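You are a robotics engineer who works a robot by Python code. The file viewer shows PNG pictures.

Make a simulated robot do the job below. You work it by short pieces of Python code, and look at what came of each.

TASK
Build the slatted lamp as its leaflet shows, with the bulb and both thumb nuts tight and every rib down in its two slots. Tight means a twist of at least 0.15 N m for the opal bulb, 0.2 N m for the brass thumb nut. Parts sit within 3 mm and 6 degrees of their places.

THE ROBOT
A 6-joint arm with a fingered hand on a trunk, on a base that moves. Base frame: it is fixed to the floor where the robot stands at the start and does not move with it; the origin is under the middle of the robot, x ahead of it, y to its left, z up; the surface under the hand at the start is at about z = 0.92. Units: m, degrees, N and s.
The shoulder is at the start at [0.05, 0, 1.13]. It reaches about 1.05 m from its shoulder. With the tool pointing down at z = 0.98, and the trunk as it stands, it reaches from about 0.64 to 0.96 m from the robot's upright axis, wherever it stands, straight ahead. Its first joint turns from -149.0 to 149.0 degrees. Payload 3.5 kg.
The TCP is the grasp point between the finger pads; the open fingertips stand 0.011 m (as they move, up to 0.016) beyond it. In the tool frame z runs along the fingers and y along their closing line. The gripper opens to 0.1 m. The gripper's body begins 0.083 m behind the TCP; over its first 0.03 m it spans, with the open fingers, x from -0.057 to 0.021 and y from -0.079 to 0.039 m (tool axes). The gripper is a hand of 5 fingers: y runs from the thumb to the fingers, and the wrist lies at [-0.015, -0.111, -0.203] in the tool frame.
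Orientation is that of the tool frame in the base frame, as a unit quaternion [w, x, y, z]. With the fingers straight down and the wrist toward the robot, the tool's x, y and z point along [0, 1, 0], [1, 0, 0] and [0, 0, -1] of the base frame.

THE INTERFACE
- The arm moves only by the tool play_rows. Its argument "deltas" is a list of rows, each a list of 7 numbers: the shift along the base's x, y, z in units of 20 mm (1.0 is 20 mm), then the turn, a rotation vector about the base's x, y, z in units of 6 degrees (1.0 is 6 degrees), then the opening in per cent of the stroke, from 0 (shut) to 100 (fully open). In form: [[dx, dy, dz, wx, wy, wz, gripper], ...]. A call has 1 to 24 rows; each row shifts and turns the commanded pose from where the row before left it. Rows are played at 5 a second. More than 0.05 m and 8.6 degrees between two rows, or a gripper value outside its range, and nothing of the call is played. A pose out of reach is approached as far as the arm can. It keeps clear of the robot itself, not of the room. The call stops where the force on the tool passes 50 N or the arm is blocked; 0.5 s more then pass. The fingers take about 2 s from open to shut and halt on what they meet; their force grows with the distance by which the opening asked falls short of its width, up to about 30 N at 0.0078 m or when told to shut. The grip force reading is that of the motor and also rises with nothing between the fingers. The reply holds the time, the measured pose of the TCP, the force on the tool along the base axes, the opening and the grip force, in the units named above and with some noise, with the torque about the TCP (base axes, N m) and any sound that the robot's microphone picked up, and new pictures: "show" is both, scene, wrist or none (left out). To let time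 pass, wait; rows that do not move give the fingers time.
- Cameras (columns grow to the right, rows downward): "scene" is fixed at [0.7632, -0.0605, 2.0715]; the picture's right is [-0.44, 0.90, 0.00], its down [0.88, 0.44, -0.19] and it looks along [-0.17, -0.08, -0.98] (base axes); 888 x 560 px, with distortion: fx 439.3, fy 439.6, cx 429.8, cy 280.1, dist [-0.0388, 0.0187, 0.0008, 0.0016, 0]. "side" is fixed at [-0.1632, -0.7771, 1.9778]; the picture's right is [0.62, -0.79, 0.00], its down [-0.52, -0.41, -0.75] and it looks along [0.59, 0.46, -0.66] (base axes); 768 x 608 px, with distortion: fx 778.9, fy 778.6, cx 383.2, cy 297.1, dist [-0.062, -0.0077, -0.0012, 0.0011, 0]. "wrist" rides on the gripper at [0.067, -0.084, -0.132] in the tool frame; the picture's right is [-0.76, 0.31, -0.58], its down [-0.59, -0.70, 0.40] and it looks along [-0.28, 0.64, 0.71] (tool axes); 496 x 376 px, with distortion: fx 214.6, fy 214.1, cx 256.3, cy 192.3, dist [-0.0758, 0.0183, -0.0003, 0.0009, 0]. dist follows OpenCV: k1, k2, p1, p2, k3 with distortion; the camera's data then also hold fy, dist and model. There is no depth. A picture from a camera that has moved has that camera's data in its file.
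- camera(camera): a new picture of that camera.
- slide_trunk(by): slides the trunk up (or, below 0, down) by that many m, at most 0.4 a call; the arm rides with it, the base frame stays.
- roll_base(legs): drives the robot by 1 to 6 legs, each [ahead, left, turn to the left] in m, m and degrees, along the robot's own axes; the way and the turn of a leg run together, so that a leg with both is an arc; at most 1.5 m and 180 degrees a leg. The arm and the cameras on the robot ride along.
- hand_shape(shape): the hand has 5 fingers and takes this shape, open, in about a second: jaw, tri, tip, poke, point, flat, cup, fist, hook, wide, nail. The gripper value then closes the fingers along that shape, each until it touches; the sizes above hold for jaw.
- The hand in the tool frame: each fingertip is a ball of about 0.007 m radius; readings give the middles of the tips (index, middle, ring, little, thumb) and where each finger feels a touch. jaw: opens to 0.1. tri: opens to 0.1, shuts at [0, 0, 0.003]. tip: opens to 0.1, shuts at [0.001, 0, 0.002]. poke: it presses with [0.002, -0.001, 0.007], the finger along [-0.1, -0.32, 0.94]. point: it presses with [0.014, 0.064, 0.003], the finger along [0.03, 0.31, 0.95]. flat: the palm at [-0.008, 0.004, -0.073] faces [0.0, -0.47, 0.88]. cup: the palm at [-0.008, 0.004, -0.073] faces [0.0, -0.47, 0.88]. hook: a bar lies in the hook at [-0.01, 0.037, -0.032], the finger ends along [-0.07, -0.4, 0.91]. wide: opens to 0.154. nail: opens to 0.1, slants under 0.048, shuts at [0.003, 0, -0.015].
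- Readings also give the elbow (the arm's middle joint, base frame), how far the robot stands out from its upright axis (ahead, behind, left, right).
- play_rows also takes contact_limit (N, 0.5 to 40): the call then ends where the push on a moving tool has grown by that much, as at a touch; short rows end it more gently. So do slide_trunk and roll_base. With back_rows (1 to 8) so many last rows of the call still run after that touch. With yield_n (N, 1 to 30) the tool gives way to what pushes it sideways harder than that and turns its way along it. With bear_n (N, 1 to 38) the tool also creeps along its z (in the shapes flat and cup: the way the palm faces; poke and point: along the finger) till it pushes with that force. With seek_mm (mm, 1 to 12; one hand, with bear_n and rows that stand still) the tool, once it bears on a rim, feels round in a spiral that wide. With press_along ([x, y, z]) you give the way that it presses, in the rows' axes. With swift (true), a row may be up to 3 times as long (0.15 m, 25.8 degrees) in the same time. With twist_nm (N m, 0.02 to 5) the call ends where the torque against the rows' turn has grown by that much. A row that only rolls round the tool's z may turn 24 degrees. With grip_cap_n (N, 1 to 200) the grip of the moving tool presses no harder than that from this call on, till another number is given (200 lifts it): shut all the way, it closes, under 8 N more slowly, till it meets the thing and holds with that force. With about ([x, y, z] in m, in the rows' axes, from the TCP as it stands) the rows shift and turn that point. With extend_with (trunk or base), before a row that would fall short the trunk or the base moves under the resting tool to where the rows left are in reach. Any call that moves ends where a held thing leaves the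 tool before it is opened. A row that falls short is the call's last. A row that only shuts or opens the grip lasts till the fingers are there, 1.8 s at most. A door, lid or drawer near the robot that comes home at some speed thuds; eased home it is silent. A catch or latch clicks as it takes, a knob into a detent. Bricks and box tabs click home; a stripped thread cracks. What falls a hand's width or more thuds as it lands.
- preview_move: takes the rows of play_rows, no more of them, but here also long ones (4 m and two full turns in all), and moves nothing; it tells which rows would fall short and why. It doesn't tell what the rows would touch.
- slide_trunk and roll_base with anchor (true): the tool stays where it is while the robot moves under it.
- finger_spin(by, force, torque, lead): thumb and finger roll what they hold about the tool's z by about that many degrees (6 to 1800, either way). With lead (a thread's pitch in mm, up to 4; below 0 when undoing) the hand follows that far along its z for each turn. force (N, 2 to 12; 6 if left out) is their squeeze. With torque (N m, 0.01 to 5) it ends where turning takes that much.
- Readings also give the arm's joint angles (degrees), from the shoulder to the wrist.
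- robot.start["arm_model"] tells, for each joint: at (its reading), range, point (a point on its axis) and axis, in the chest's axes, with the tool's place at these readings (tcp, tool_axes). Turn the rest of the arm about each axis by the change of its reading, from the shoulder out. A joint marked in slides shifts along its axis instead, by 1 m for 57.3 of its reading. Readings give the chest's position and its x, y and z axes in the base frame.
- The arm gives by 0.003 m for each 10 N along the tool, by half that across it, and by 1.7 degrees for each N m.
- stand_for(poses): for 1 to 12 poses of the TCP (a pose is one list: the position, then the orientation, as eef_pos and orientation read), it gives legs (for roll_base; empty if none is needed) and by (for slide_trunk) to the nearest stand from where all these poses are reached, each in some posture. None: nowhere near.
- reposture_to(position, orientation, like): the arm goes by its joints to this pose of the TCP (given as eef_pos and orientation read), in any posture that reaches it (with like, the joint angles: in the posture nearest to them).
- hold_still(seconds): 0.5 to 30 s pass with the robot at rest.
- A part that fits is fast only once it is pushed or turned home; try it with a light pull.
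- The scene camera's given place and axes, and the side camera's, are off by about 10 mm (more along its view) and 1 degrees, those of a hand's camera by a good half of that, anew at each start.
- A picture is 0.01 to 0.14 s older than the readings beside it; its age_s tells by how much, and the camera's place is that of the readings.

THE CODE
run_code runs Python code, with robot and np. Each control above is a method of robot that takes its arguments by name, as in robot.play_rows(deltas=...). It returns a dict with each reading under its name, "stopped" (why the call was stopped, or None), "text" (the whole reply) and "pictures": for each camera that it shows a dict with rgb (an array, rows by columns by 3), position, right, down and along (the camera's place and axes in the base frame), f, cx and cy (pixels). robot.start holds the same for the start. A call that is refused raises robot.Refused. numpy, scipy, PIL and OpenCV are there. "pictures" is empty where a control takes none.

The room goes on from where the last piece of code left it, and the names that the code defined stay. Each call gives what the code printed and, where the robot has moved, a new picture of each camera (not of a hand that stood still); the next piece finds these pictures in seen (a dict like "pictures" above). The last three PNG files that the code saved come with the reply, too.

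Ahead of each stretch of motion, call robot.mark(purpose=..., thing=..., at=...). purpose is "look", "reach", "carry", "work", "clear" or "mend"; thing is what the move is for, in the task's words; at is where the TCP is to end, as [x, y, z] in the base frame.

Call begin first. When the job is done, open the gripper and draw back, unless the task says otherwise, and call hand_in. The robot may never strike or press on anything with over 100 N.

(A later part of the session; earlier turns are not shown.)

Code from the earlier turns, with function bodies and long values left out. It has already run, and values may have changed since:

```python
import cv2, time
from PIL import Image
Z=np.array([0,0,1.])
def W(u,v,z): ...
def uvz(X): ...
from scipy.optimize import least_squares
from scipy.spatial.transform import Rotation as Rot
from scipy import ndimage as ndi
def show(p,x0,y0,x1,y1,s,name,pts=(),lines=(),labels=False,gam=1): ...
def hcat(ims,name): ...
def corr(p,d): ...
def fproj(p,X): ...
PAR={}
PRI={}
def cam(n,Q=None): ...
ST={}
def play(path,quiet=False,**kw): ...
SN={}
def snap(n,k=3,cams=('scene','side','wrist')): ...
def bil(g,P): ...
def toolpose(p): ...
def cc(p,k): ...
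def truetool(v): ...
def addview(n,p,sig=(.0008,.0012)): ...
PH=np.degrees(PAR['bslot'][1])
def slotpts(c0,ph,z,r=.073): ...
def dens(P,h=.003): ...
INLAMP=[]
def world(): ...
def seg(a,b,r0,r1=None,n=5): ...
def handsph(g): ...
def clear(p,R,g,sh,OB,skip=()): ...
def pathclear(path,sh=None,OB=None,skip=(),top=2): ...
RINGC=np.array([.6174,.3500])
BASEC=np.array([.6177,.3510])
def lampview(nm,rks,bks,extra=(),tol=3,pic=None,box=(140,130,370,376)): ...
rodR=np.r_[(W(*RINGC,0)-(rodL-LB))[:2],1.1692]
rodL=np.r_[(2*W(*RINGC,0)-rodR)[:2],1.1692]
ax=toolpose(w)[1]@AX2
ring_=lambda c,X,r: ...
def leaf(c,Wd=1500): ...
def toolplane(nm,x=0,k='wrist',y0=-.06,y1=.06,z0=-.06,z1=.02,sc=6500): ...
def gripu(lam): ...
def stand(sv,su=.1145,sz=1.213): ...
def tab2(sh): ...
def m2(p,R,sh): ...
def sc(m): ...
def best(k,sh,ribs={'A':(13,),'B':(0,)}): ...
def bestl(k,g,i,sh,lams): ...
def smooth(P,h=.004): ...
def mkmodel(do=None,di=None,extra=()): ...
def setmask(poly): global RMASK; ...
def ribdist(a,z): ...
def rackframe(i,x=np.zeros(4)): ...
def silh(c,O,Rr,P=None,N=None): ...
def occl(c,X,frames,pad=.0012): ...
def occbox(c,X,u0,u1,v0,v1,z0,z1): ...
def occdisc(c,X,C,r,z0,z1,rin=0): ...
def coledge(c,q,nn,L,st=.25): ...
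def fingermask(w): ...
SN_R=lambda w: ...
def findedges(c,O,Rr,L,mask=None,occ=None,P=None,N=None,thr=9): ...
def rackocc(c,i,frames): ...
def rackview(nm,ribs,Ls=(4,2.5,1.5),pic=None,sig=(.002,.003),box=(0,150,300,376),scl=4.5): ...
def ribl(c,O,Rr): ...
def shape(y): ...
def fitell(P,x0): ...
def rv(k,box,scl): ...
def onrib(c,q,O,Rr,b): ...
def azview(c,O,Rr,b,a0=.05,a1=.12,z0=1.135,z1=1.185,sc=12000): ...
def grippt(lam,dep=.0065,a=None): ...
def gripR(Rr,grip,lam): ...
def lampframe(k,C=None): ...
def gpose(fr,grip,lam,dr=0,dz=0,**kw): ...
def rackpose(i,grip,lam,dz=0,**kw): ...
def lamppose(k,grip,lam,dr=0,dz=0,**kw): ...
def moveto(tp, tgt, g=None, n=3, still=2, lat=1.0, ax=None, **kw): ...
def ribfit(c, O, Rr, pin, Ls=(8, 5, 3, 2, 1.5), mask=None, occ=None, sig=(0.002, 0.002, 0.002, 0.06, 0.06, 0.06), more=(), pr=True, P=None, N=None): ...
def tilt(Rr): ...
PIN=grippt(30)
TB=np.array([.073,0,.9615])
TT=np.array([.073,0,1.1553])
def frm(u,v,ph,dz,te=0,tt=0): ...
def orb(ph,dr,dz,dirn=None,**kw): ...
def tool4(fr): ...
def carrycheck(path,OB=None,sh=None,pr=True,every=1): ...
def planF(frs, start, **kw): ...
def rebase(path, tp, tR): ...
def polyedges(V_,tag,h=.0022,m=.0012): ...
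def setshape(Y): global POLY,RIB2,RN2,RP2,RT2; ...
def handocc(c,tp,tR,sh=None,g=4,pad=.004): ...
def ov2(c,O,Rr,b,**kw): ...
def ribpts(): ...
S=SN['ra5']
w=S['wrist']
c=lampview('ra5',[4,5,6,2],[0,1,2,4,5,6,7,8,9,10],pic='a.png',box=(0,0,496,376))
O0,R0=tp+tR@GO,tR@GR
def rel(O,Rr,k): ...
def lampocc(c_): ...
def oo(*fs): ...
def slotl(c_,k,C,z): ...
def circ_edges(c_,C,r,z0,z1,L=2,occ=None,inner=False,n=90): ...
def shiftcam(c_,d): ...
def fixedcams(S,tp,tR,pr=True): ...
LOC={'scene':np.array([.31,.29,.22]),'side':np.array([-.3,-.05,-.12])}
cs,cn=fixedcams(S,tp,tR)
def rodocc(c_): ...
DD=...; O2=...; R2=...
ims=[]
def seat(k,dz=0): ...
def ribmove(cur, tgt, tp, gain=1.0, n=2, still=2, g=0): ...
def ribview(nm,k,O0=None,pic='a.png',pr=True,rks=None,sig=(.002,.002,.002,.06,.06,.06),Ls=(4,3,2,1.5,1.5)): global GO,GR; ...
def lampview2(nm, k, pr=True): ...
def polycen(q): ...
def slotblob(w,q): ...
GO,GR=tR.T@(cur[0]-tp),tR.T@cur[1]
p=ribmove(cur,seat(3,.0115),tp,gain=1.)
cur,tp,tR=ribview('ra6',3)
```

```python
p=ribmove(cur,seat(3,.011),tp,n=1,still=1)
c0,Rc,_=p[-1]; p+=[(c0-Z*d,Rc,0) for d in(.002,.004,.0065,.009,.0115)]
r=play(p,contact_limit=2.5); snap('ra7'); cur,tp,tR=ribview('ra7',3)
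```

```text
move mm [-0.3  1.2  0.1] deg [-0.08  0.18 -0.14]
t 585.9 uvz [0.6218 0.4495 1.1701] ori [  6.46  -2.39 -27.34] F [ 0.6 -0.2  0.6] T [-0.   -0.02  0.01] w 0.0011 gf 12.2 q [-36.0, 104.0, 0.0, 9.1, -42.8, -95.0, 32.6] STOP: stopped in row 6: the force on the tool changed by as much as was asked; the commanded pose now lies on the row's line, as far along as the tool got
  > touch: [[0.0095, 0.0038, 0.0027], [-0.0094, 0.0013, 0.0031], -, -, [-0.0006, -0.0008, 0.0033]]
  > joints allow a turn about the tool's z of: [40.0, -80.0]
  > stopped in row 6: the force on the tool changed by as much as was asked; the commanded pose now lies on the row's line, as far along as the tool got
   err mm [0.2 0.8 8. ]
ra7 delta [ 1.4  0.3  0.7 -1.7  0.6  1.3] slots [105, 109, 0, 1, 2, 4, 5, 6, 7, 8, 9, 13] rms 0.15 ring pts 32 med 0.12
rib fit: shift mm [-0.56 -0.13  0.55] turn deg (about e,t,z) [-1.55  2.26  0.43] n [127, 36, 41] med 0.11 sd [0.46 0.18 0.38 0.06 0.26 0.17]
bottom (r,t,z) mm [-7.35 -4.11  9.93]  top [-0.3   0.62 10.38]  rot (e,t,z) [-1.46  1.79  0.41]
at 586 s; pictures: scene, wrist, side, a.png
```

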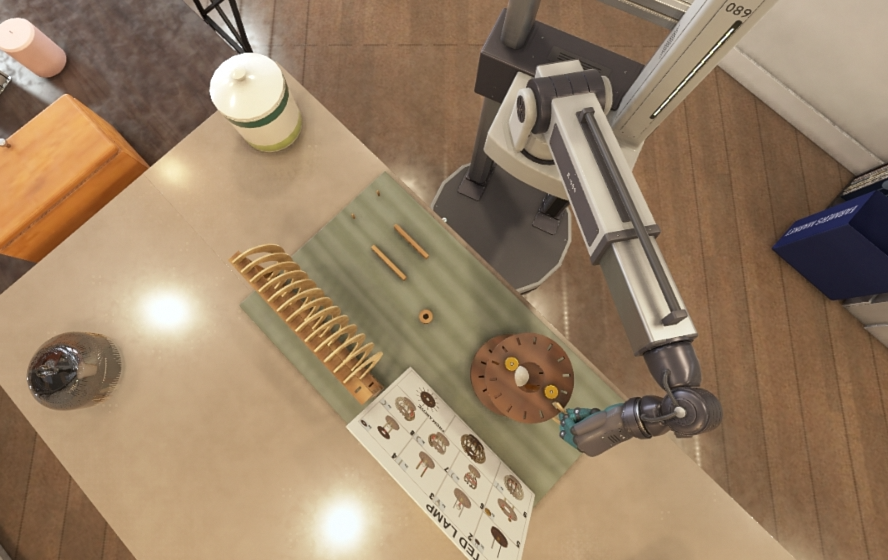

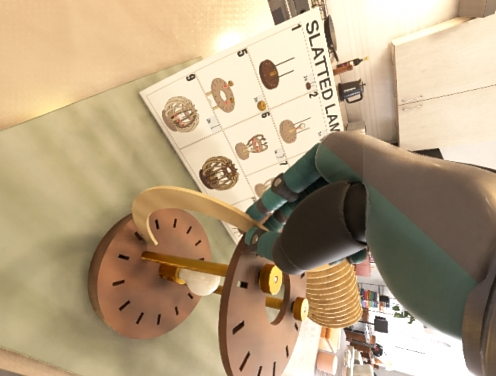

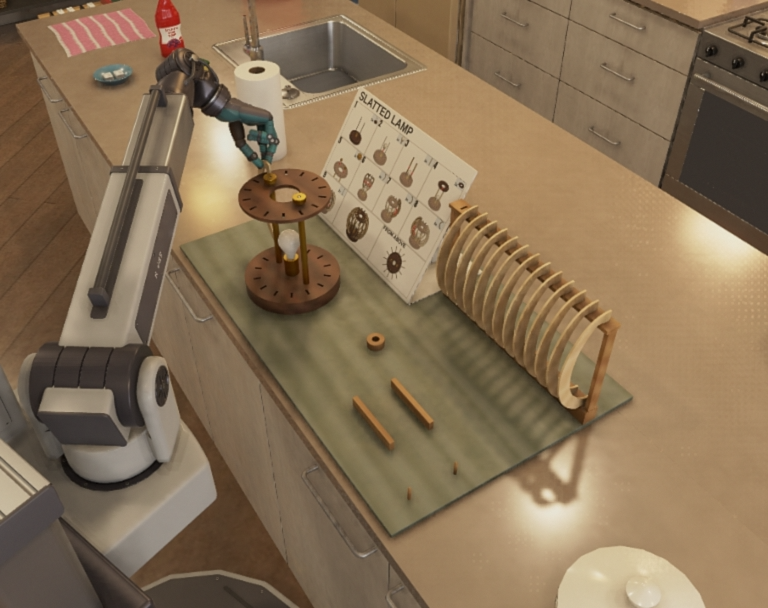

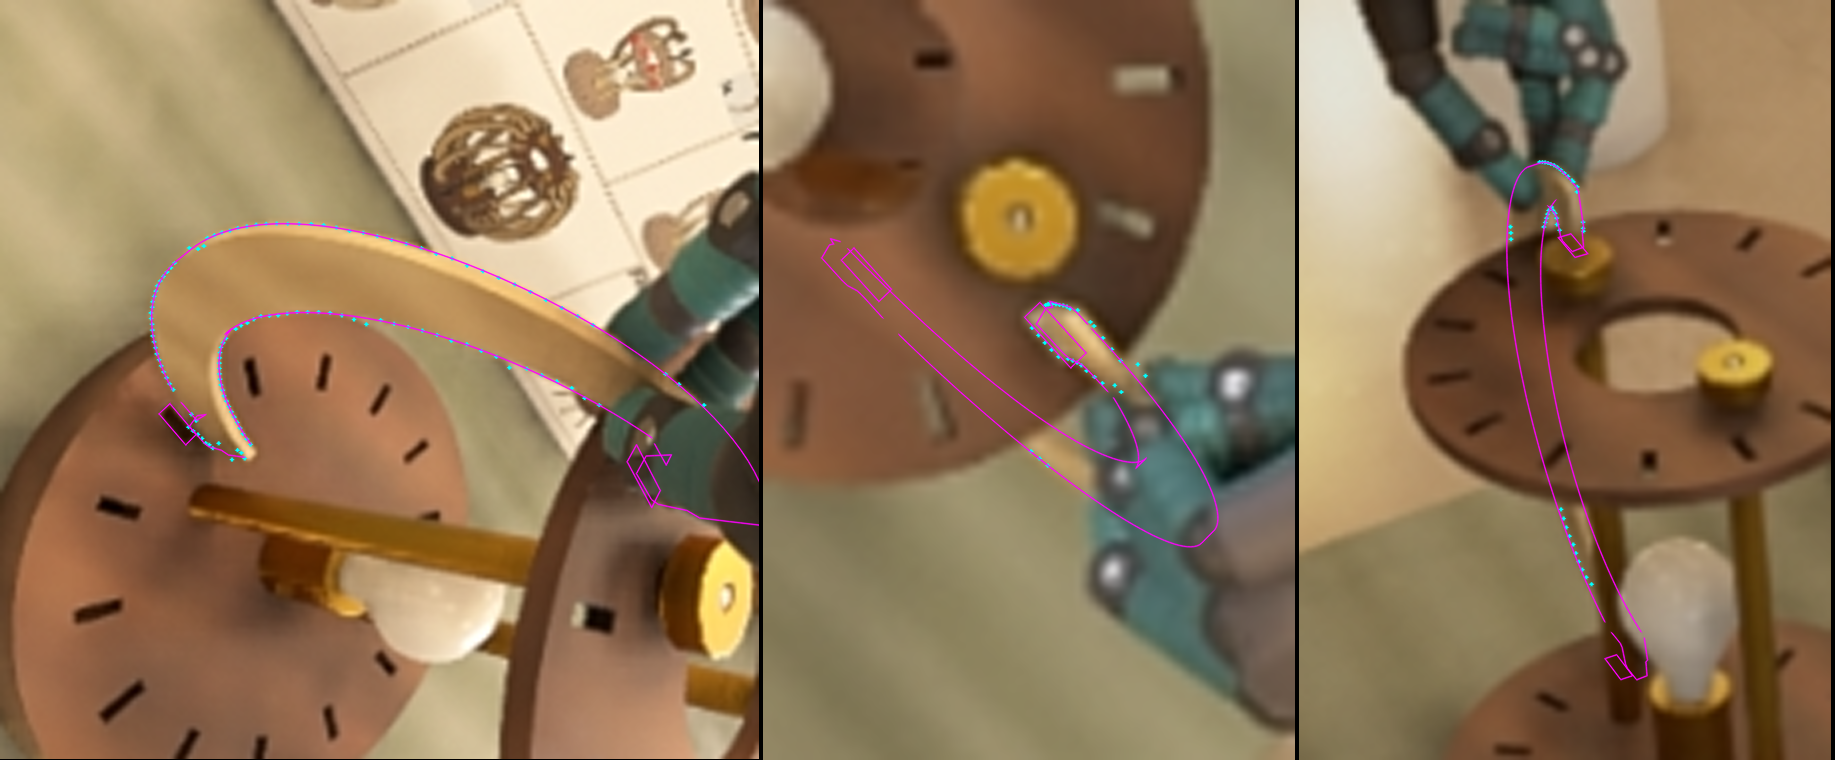

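```python
def rect(c_,O,Rr,a0,a1,b0,b1,z,res=.0001,plane='at'):
    A,B=np.meshgrid(np.arange(a0,a1,res),np.arange(b0,b1,res)); L=np.c_[A.ravel(),B.ravel(),np.full(A.size,z)] if plane=='at' else np.c_[A.ravel(),np.full(A.size,z),B.ravel()]
    q=fproj(c_,O+L@Rr.T).astype(np.float32).reshape(*A.shape,2); return cv2.remap(c_['rgb'],q[...,0],q[...,1],cv2.INTER_CUBIC)
import matplotlib; matplotlib.use('Agg'); import matplotlib.pyplot as plt
fig,ax=plt.subplots(2,4,figsize=(18,8))
for nm in('ra5','ra6','ra7'):
    c=cam(nm)
    for j,(k,C,z) in enumerate(((4,RINGC,1.1547),(5,RINGC,1.1547),(4,BASEC,.9615),(5,BASEC,.9615))):
        im=rect(c,*lampframe(k,C),.060,.086,-.008,.008,z); ax[0,j].imshow(im,extent=(60,86,8,-8)); pr_=(im[:,70:150,0].astype(float)/255).mean(1); t=np.arange(len(pr_))*.1-8; ax[1,j].plot(t,pr_); ax[1,j].grid(True)
        for gam in(1,2.2):
            y=pr_**gam; lo=y.min(); l=np.interp((y[20]+lo)/2,y[20:80][::-1],t[20:80][::-1]); h=np.interp((y[-20]+lo)/2,y[80:-20],t[80:-20]); print(nm,k,z,gam,'w %.2f mid %.2f'%(h-l,(h+l)/2),end=' | ')
        print()
plt.savefig('a.png',dpi=80)
ims=[]
for nm in('ra4','ra5','ra7'):
    ims.append(show(SN[nm]['wrist'],125,220,165,255,15,None))
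hcat(ims,'b.png')
```

```text
Traceback (most recent call last):
  File "code240", line 4, in <module>
    import matplotlib; matplotlib.use('Agg'); import matplotlib.pyplot as plt
    ^^^^^^^^^^^^^^^^^
ModuleNotFoundError: No module named 'matplotlib'
at 586 s; pictures: none, as the robot has not moved
```

```python
ims=[]
for nm in('ra5','ra6','ra7'):
    c=cam(nm); row=[]
    for j,(k,C,z) in enumerate(((4,RINGC,1.1547),(5,RINGC,1.1547),(4,BASEC,.9615),(5,BASEC,.9615))):
        im=rect(c,*lampframe(k,C),.060,.086,-.008,.008,z); row.append(im); pr_=(im[:,75:140,0].astype(float)/255).mean(1); t=np.arange(len(pr_))*.1-8
        for gam in(1,2.2):
            y=pr_**gam; lo=y.min(); l=np.interp((y[20]+lo)/2,y[20:80][::-1],t[20:80][::-1]); h=np.interp((y[-20]+lo)/2,y[80:-20],t[80:-20]); print(nm,k,z,gam,'w %.2f mid %.2f'%(h-l,(h+l)/2),end=' | ')
        print()
    ims.append(np.hstack(row))
Image.fromarray(np.vstack(ims)).save('a.png')
ims=[]
for nm in('ra4','ra5','ra7'):
    ims.append(show(SN[nm]['wrist'],125,220,165,255,15,None))
hcat(ims,'b.png')
```

```text
ra5 4 1.1547 1 w 4.52 mid -0.06 | ra5 4 1.1547 2.2 w 5.07 mid -0.03 | 
ra5 5 1.1547 1 w 4.58 mid -0.06 | ra5 5 1.1547 2.2 w 5.12 mid -0.04 | 
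ra5 4 0.9615 1 w 4.22 mid 0.04 | ra5 4 0.9615 2.2 w 5.05 mid 0.05 | 
ra5 5 0.9615 1 w 4.46 mid 0.01 | ra5 5 0.9615 2.2 w 5.12 mid 0.01 | 
ra6 4 1.1547 1 w 4.42 mid -0.01 | ra6 4 1.1547 2.2 w 4.99 mid 0.03 | 
ra6 5 1.1547 1 w 4.53 mid -0.04 | ra6 5 1.1547 2.2 w 5.08 mid -0.02 | 
ra6 4 0.9615 1 w 4.06 mid 0.10 | ra6 4 0.9615 2.2 w 4.87 mid 0.11 | 
ra6 5 0.9615 1 w 4.49 mid 0.03 | ra6 5 0.9615 2.2 w 5.16 mid 0.00 | 
ra7 4 1.1547 1 w 4.51 mid -0.07 | ra7 4 1.1547 2.2 w 5.09 mid -0.04 | 
ra7 5 1.1547 1 w 4.45 mid -0.02 | ra7 5 1.1547 2.2 w 5.03 mid 0.01 | 
ra7 4 0.9615 1 w 4.16 mid 0.15 | ra7 4 0.9615 2.2 w 4.97 mid 0.14 | 
ra7 5 0.9615 1 w 4.23 mid 0.05 | ra7 5 0.9615 2.2 w 4.91 mid 0.02 |
at 586 s; pictures: a.png, b.png
```

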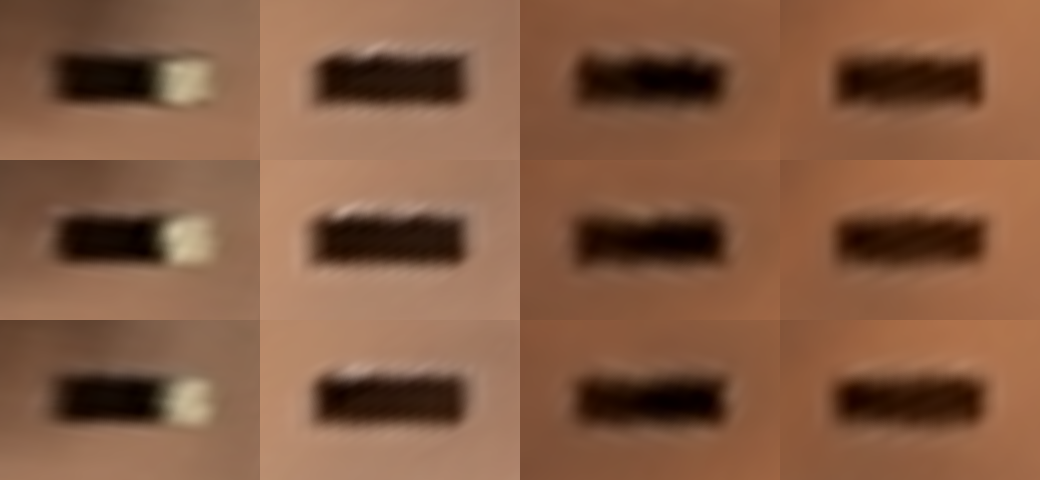

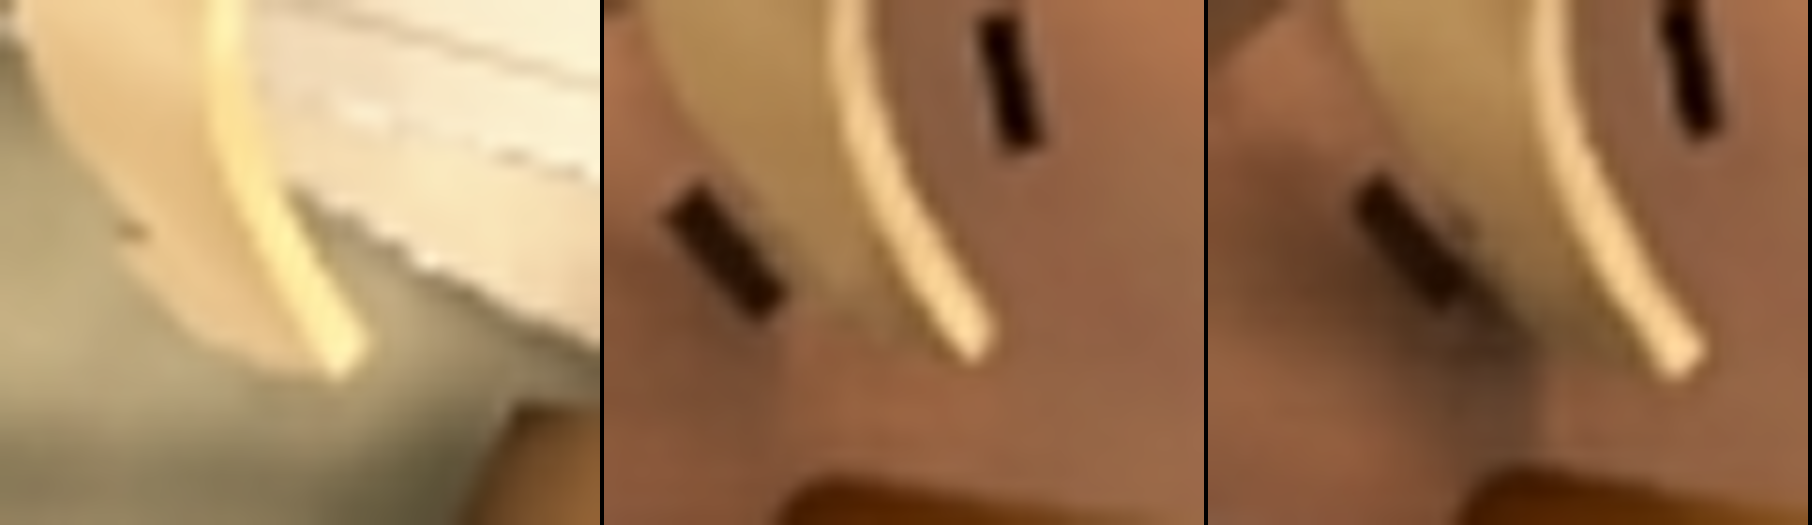

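```python
GO,GR=tR.T@(cur[0]-tp),tR.T@cur[1]
p=ribmove(cur,seat(3,.0118),tp,n=2,still=2); d=p[-1][0]-ST['cp']; p[0]=(p[0][0]+Z*.001,p[0][1],0)
robot.mark(purpose='mend',thing='rib',at=[float(a) for a in p[-1][0]])
r=play(p); snap('ra8'); cur,tp,tR=ribview('ra8',3)
```

```text
move mm [0.9 0.  3. ] deg [ 2.18  1.26 -0.41]
t 587.1 uvz [0.6224 0.4497 1.1731] ori [  6.64  -3.56 -25.37] F [-0.1  0.3 -0.8] T [0.01 0.   0.03] w 0.0007 gf 12.0 q [-35.3, 104.7, 0.0, 9.2, -40.6, -95.1, 32.9]  
  > mean force: [0.16, 0.07, -0.04]
  > touch: [[0.0088, 0.004, 0.0036], [-0.0077, 0.0024, 0.0034], -, -, [-0.0012, -0.0011, 0.0026]]
  > joints allow a turn about the tool's z of: [40.0, -80.0]
   err mm [-0.4  0.2 -0. ]
ra8 delta [ 1.1  0.8 -0.3 -1.4  0.7  1.6] slots [105, 109, 0, 1, 2, 4, 5, 6, 7, 8, 9, 13] rms 0.16 ring pts 29 med 0.11
rib fit: shift mm [ 0.64  0.04 -0.42] turn deg (about e,t,z) [ 0.97 -1.12  0.72] n [131, 30, 57] med 0.13 sd [0.35 0.15 0.32 0.05 0.19 0.16]
bottom (r,t,z) mm [ 3.37  2.   11.33]  top [ 0.59 -1.1  11.87]  rot (e,t,z) [ 0.84 -1.13  0.55]
at 587 s; pictures: scene, wrist, side, a.png
```

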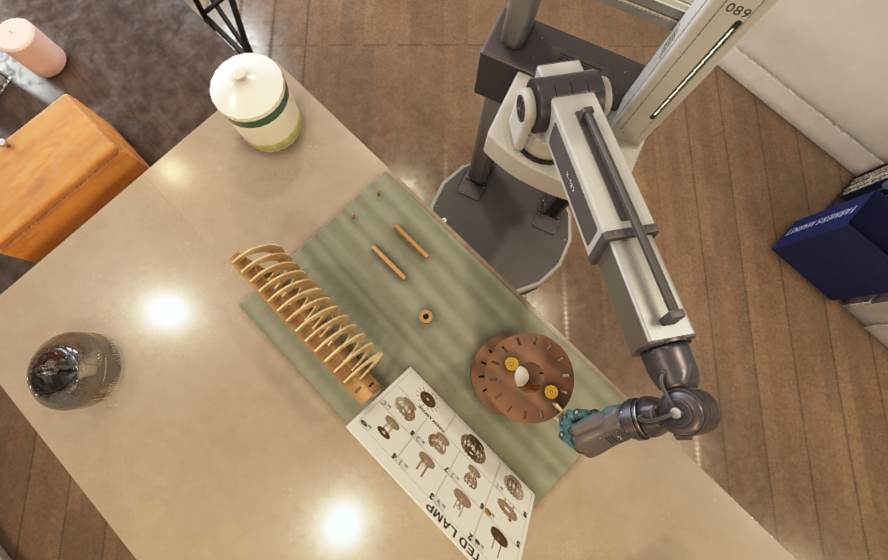

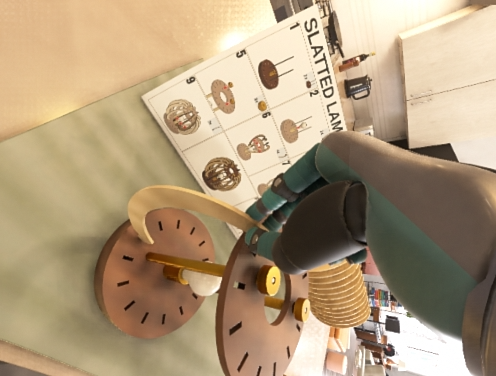

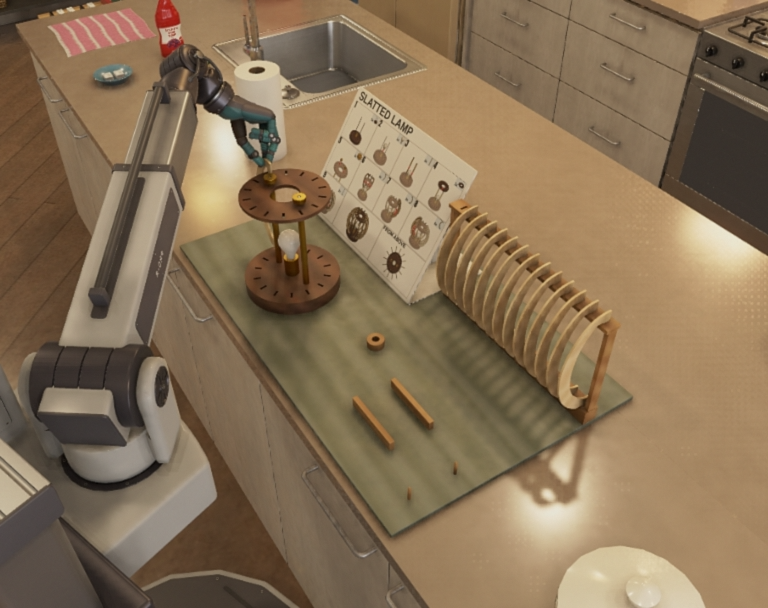

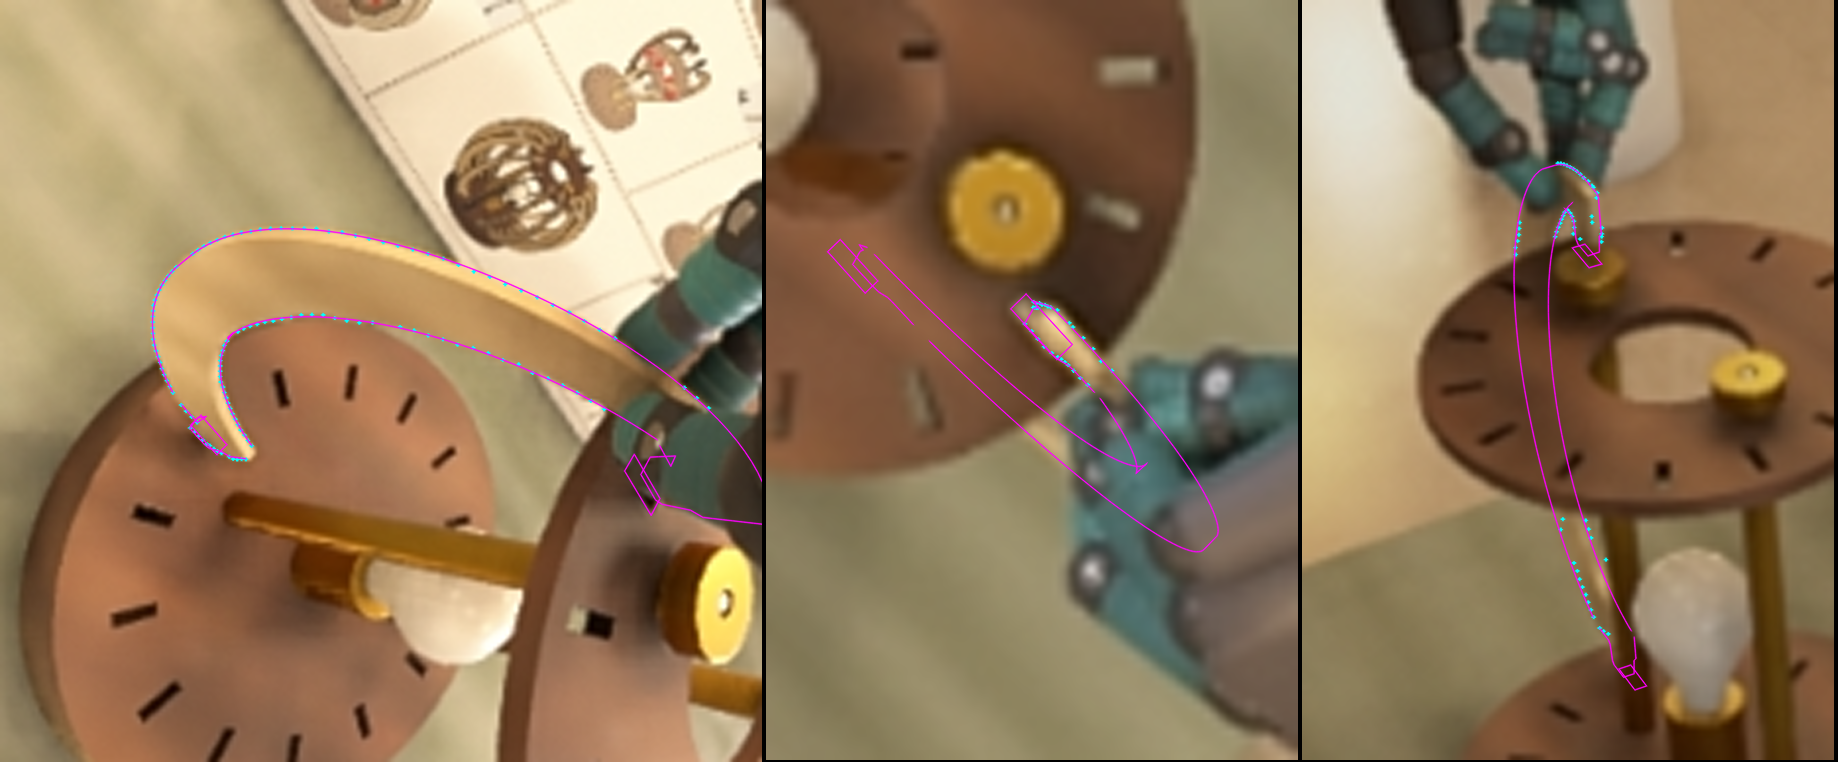

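```python
GO,GR=tR.T@(cur[0]-tp),tR.T@cur[1]
p=ribmove(cur,seat(3,.0108),tp,n=1,still=3)
r=play(p); snap('ra9'); cur,tp,tR=ribview('ra9',3)
```

```text
move mm [-1.  -0.4 -0.9] deg [-0.88 -0.86 -0.56]
t 587.9 uvz [0.6212 0.449  1.1707] ori [  5.52  -2.62 -26.23] F [ 0.1 -0.1  0.8] T [-0.04  0.02 -0.01] w 0.0007 gf 12.2 q [-35.7, 104.4, 0.0, 9.2, -41.9, -95.4, 33.5]  
  > mean force: [0.21, 0.29, -0.57]
  > touch: [[0.0094, 0.0039, 0.0025], [-0.0082, 0.0019, 0.0026], -, -, [-0.0013, -0.0011, 0.0023]]
  > joints allow a turn about the tool's z of: [40.0, -90.0]
   err mm [-0.6 -0.2 -1.6]
ra9 delta [ 0.6  0.1 -0.4 -3.5  0.5  2. ] slots [105, 109, 0, 1, 2, 4, 5, 6, 7, 8, 9, 13] rms 0.16 ring pts 30 med 0.13
rib fit: shift mm [-0.51 -0.09  0.19] turn deg (about e,t,z) [-0.01 -0.36  0.11] n [134, 31, 50] med 0.13 sd [0.44 0.16 0.36 0.05 0.24 0.18]
bottom (r,t,z) mm [ 0.75  0.6  10.3 ]  top [-0.92  0.27 10.88]  rot (e,t,z) [ 0.03 -0.79  0.25]
at 588 s; pictures: scene, wrist, side, a.png
```

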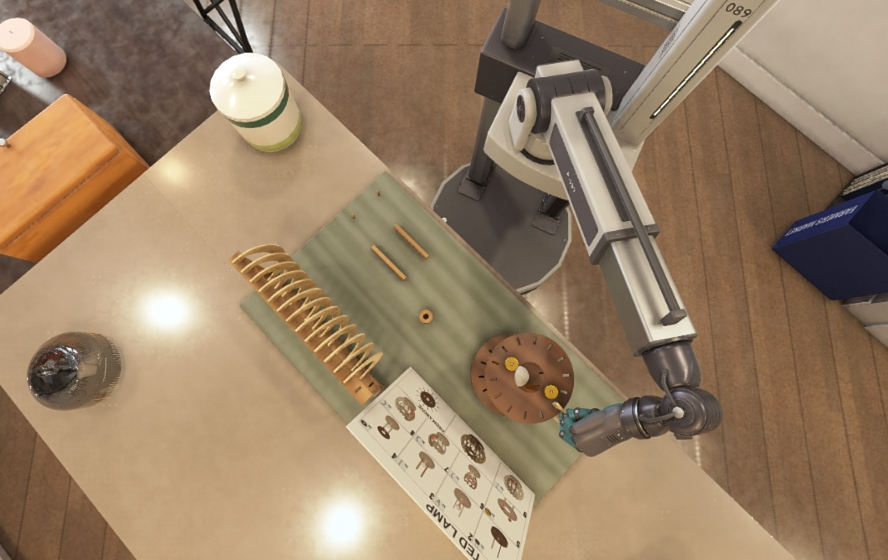

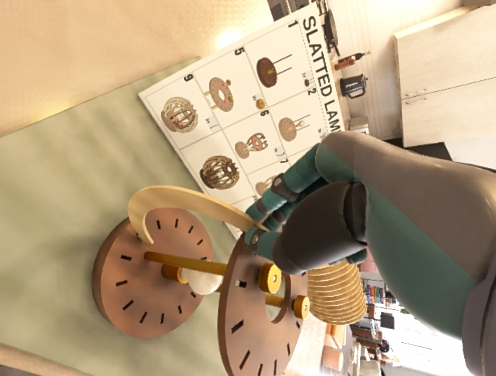

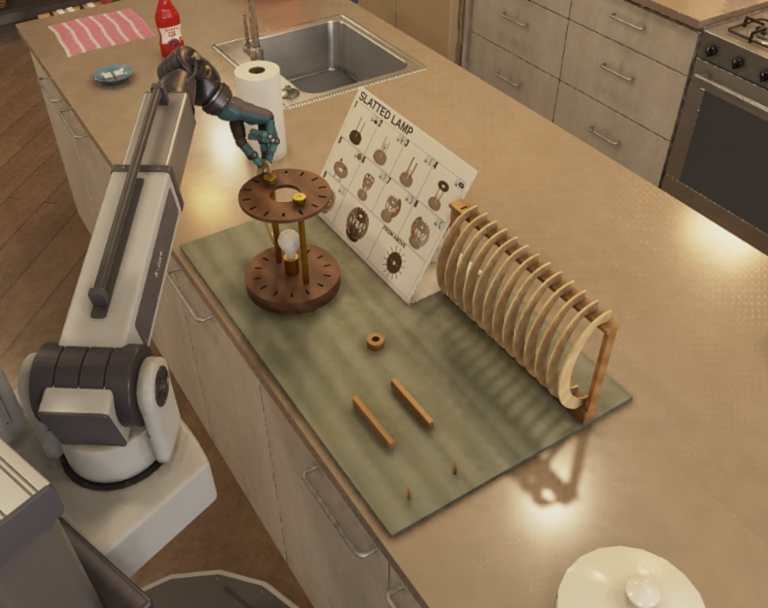

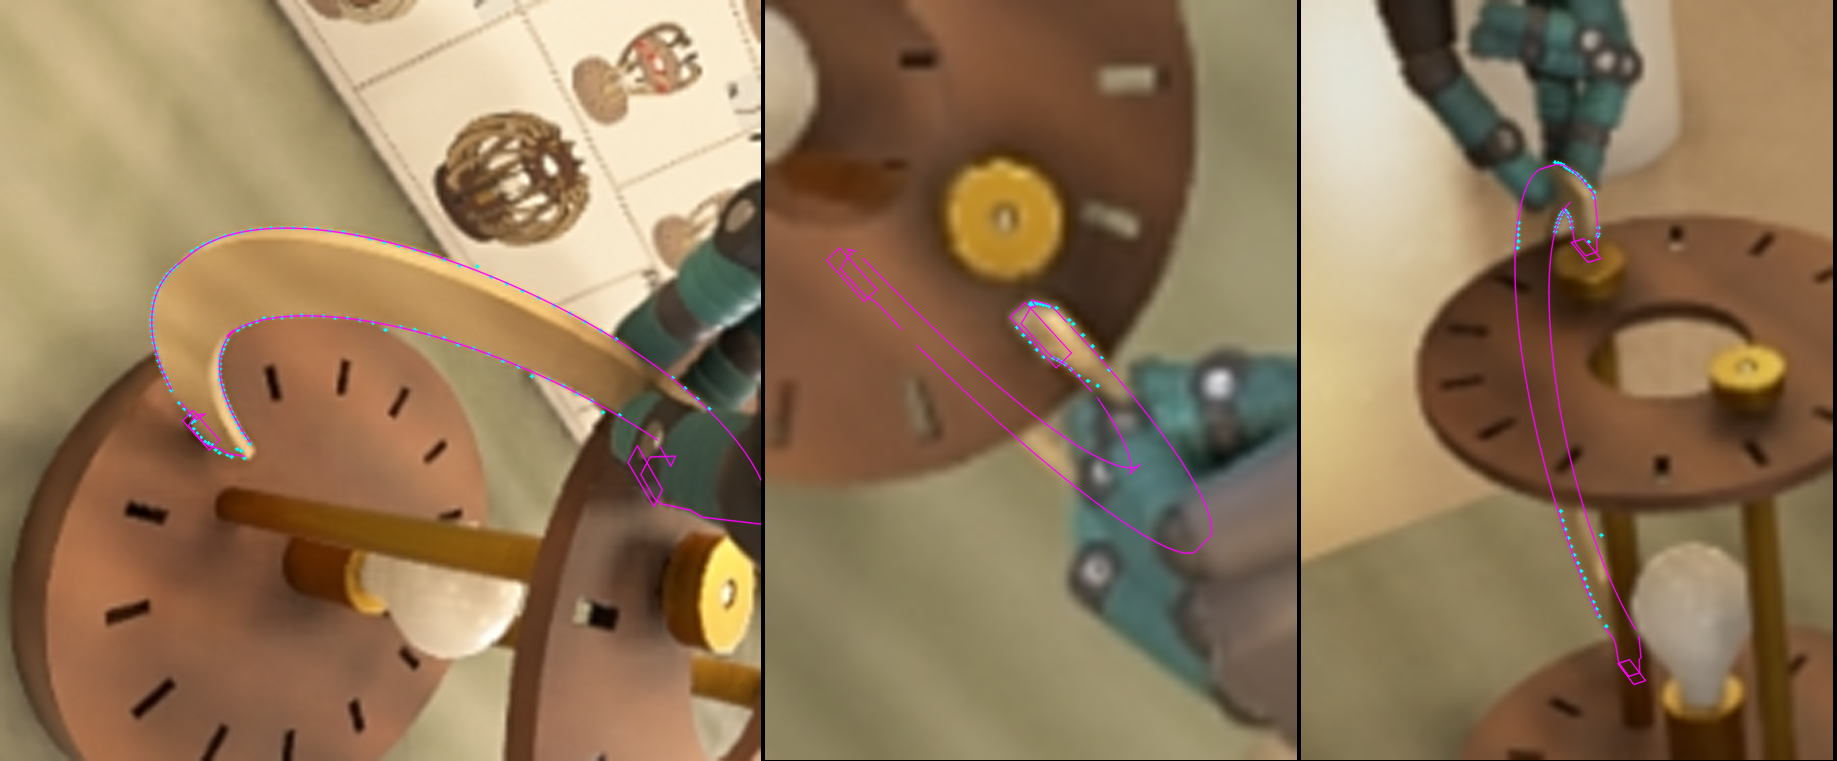

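```python
def nudge(k,seq,g=0,rot=None,**kw):
    Rr=lampframe(k)[1]; c0,Rc=ST['cp'].copy(),ST['cR'].copy(); return play([(c0+Rr@np.array(d)*1e-3,Rc,g) for d in seq],**kw)
robot.mark(purpose='carry',thing='rib',at=[float(a) for a in ST['cp']-Z*.0105])
GO,GR=tR.T@(cur[0]-tp),tR.T@cur[1]
r=nudge(3,[(0,-.45,0),(0,-.45,0),(0,-.45,-1),(0,-.45,-2),(0,-.45,-2),(0,-.45,-2)]); snap('ra10'); cur,tp,tR=ribview('ra10',3)
```

```text
t 589.2 uvz [0.6214 0.4487 1.1701] ori [  5.67  -2.59 -26.14] F [ 0.5  0.4 -0.2] T [-0.02  0.03 -0.03] w 0.0007 gf 12.0 q [-35.6, 104.2, 0.0, 9.2, -41.8, -95.2, 33.5]  
  > mean force: [-0.39, 0.38, -0.4]
  > touch: [[0.0092, 0.0037, 0.0031], [-0.008, 0.0017, 0.003], -, -, [-0.0003, -0.0009, 0.004]]
  > joints allow a turn about the tool's z of: [40.0, -90.0]
   err mm [-0.9 -0.4 -0.2]
ra10 delta [ 0.5  0.6  0.3 -4.4  1.7  1.2] slots [105, 109, 0, 1, 2, 4, 5, 6, 7, 8, 9, 13] rms 0.17 ring pts 29 med 0.09
rib fit: shift mm [-0.25  0.01  0.13] turn deg (about e,t,z) [-0.   -0.09 -0.14] n [132, 31, 47] med 0.11 sd [0.41 0.16 0.33 0.05 0.22 0.17]
bottom (r,t,z) mm [ 0.77 -0.27  8.52]  top [-1.17 -0.56  9.1 ]  rot (e,t,z) [ 0.01 -0.87  0.12]
at 589 s; pictures: scene, wrist, side, a.png
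```

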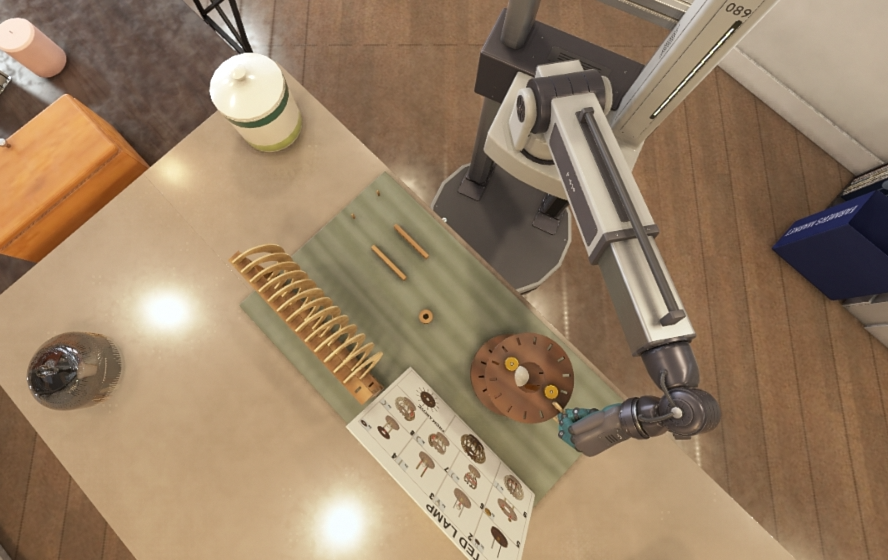

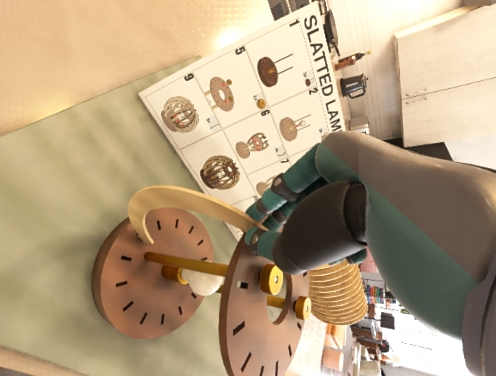

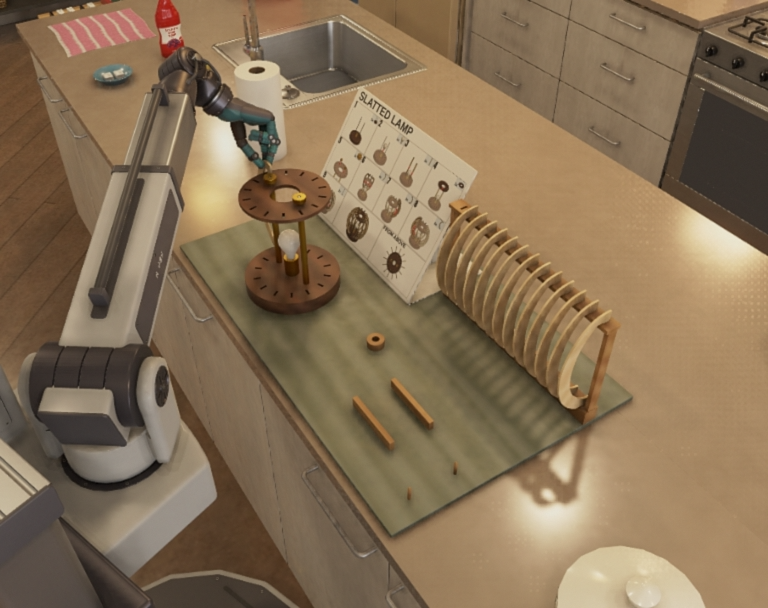

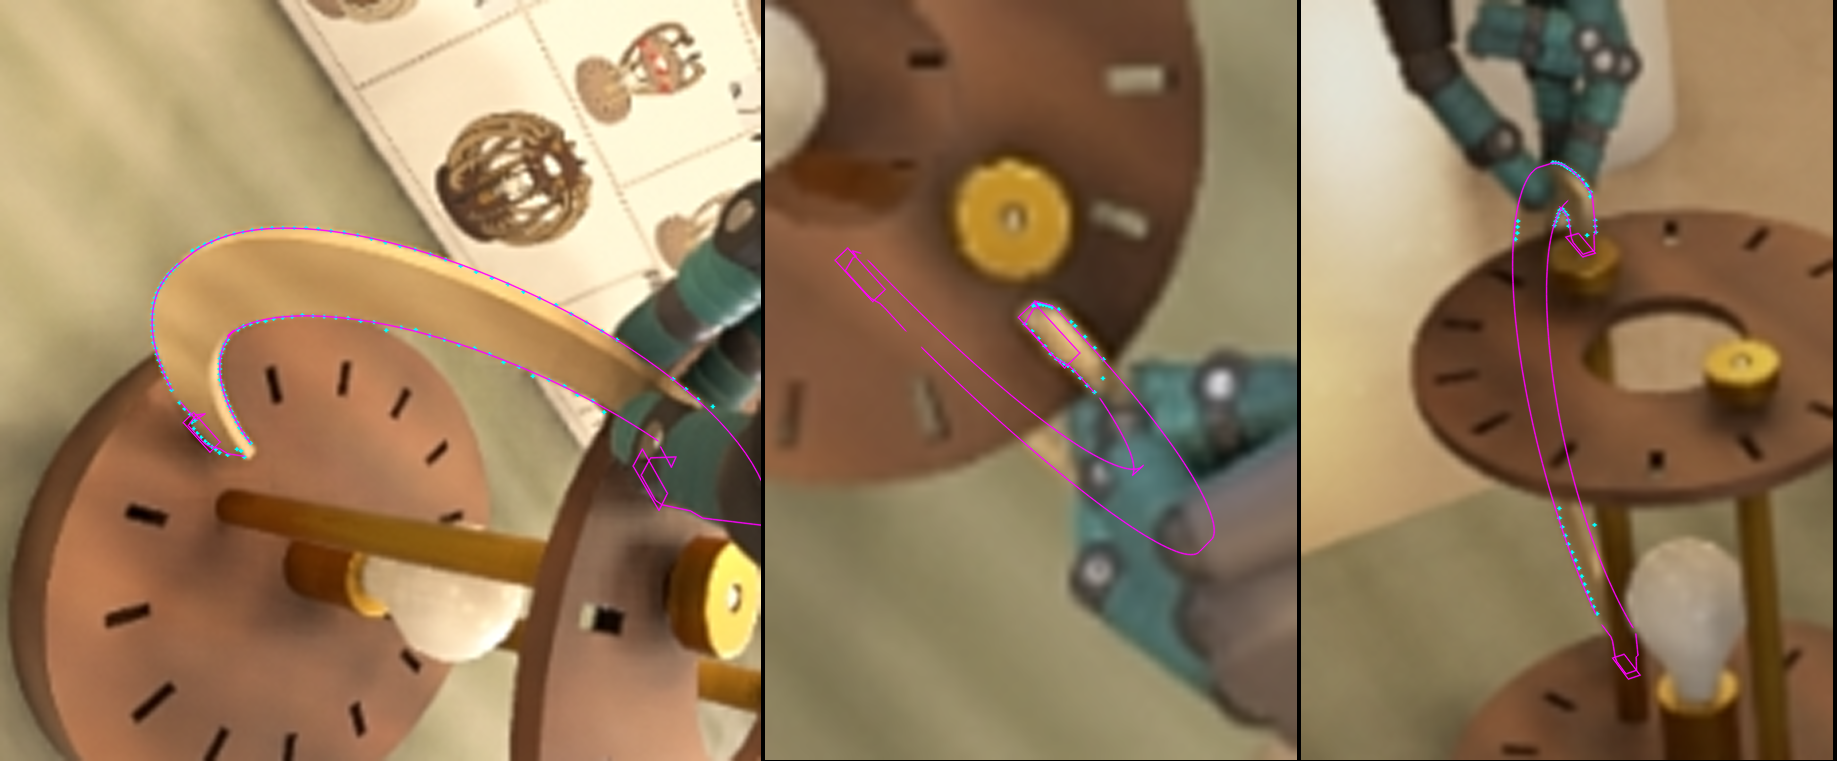

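```python
r=nudge(3,[(.5,.25,-2),(.7,.3,-4.5),(.7,.3,-7),(.7,.3,-8.8),(.7,.3,-8.8),(.7,.3,-8.8)],contact_limit=3); snap('ra11'); cur,tp,tR=ribview('ra11',3)
```

```text
t 590.6 uvz [0.6206 0.4497 1.1612] ori [  5.67  -2.59 -26.14] F [ 0.4 -0.5  0.1] T [-0.03 -0.02 -0.01] w 0.0006 gf 11.5 q [-35.7, 103.5, 0.0, 9.1, -41.8, -94.7, 34.1]  
  > mean force: [0.45, -0.08, -0.53]
  > touch: [[0.0087, 0.004, 0.003], [-0.0079, 0.0014, 0.0028], -, -, [-0.0016, -0.0004, 0.0028]]
  > joints allow a turn about the tool's z of: [40.0, -90.0]
   err mm [-1.4 -0.2 -0.3]
ra11 delta [ 0.9  0.8 -0.6 -2.4  2.   0.8] slots [105, 109, 0, 1, 2, 4, 5, 6, 7, 8, 9, 13] rms 0.16 ring pts 29 med 0.11
rib fit: shift mm [0.92 0.4  0.13] turn deg (about e,t,z) [-0.3   0.57  0.65] n [127, 30, 41] med 0.13 sd [0.49 0.22 0.36 0.06 0.26 0.18]
bottom (r,t,z) mm [ 0.67 -0.34  0.45]  top [0.93 0.44 1.05]  rot (e,t,z) [-0.3  -0.22  0.83]
at 591 s; pictures: scene, wrist, side, a.png
```

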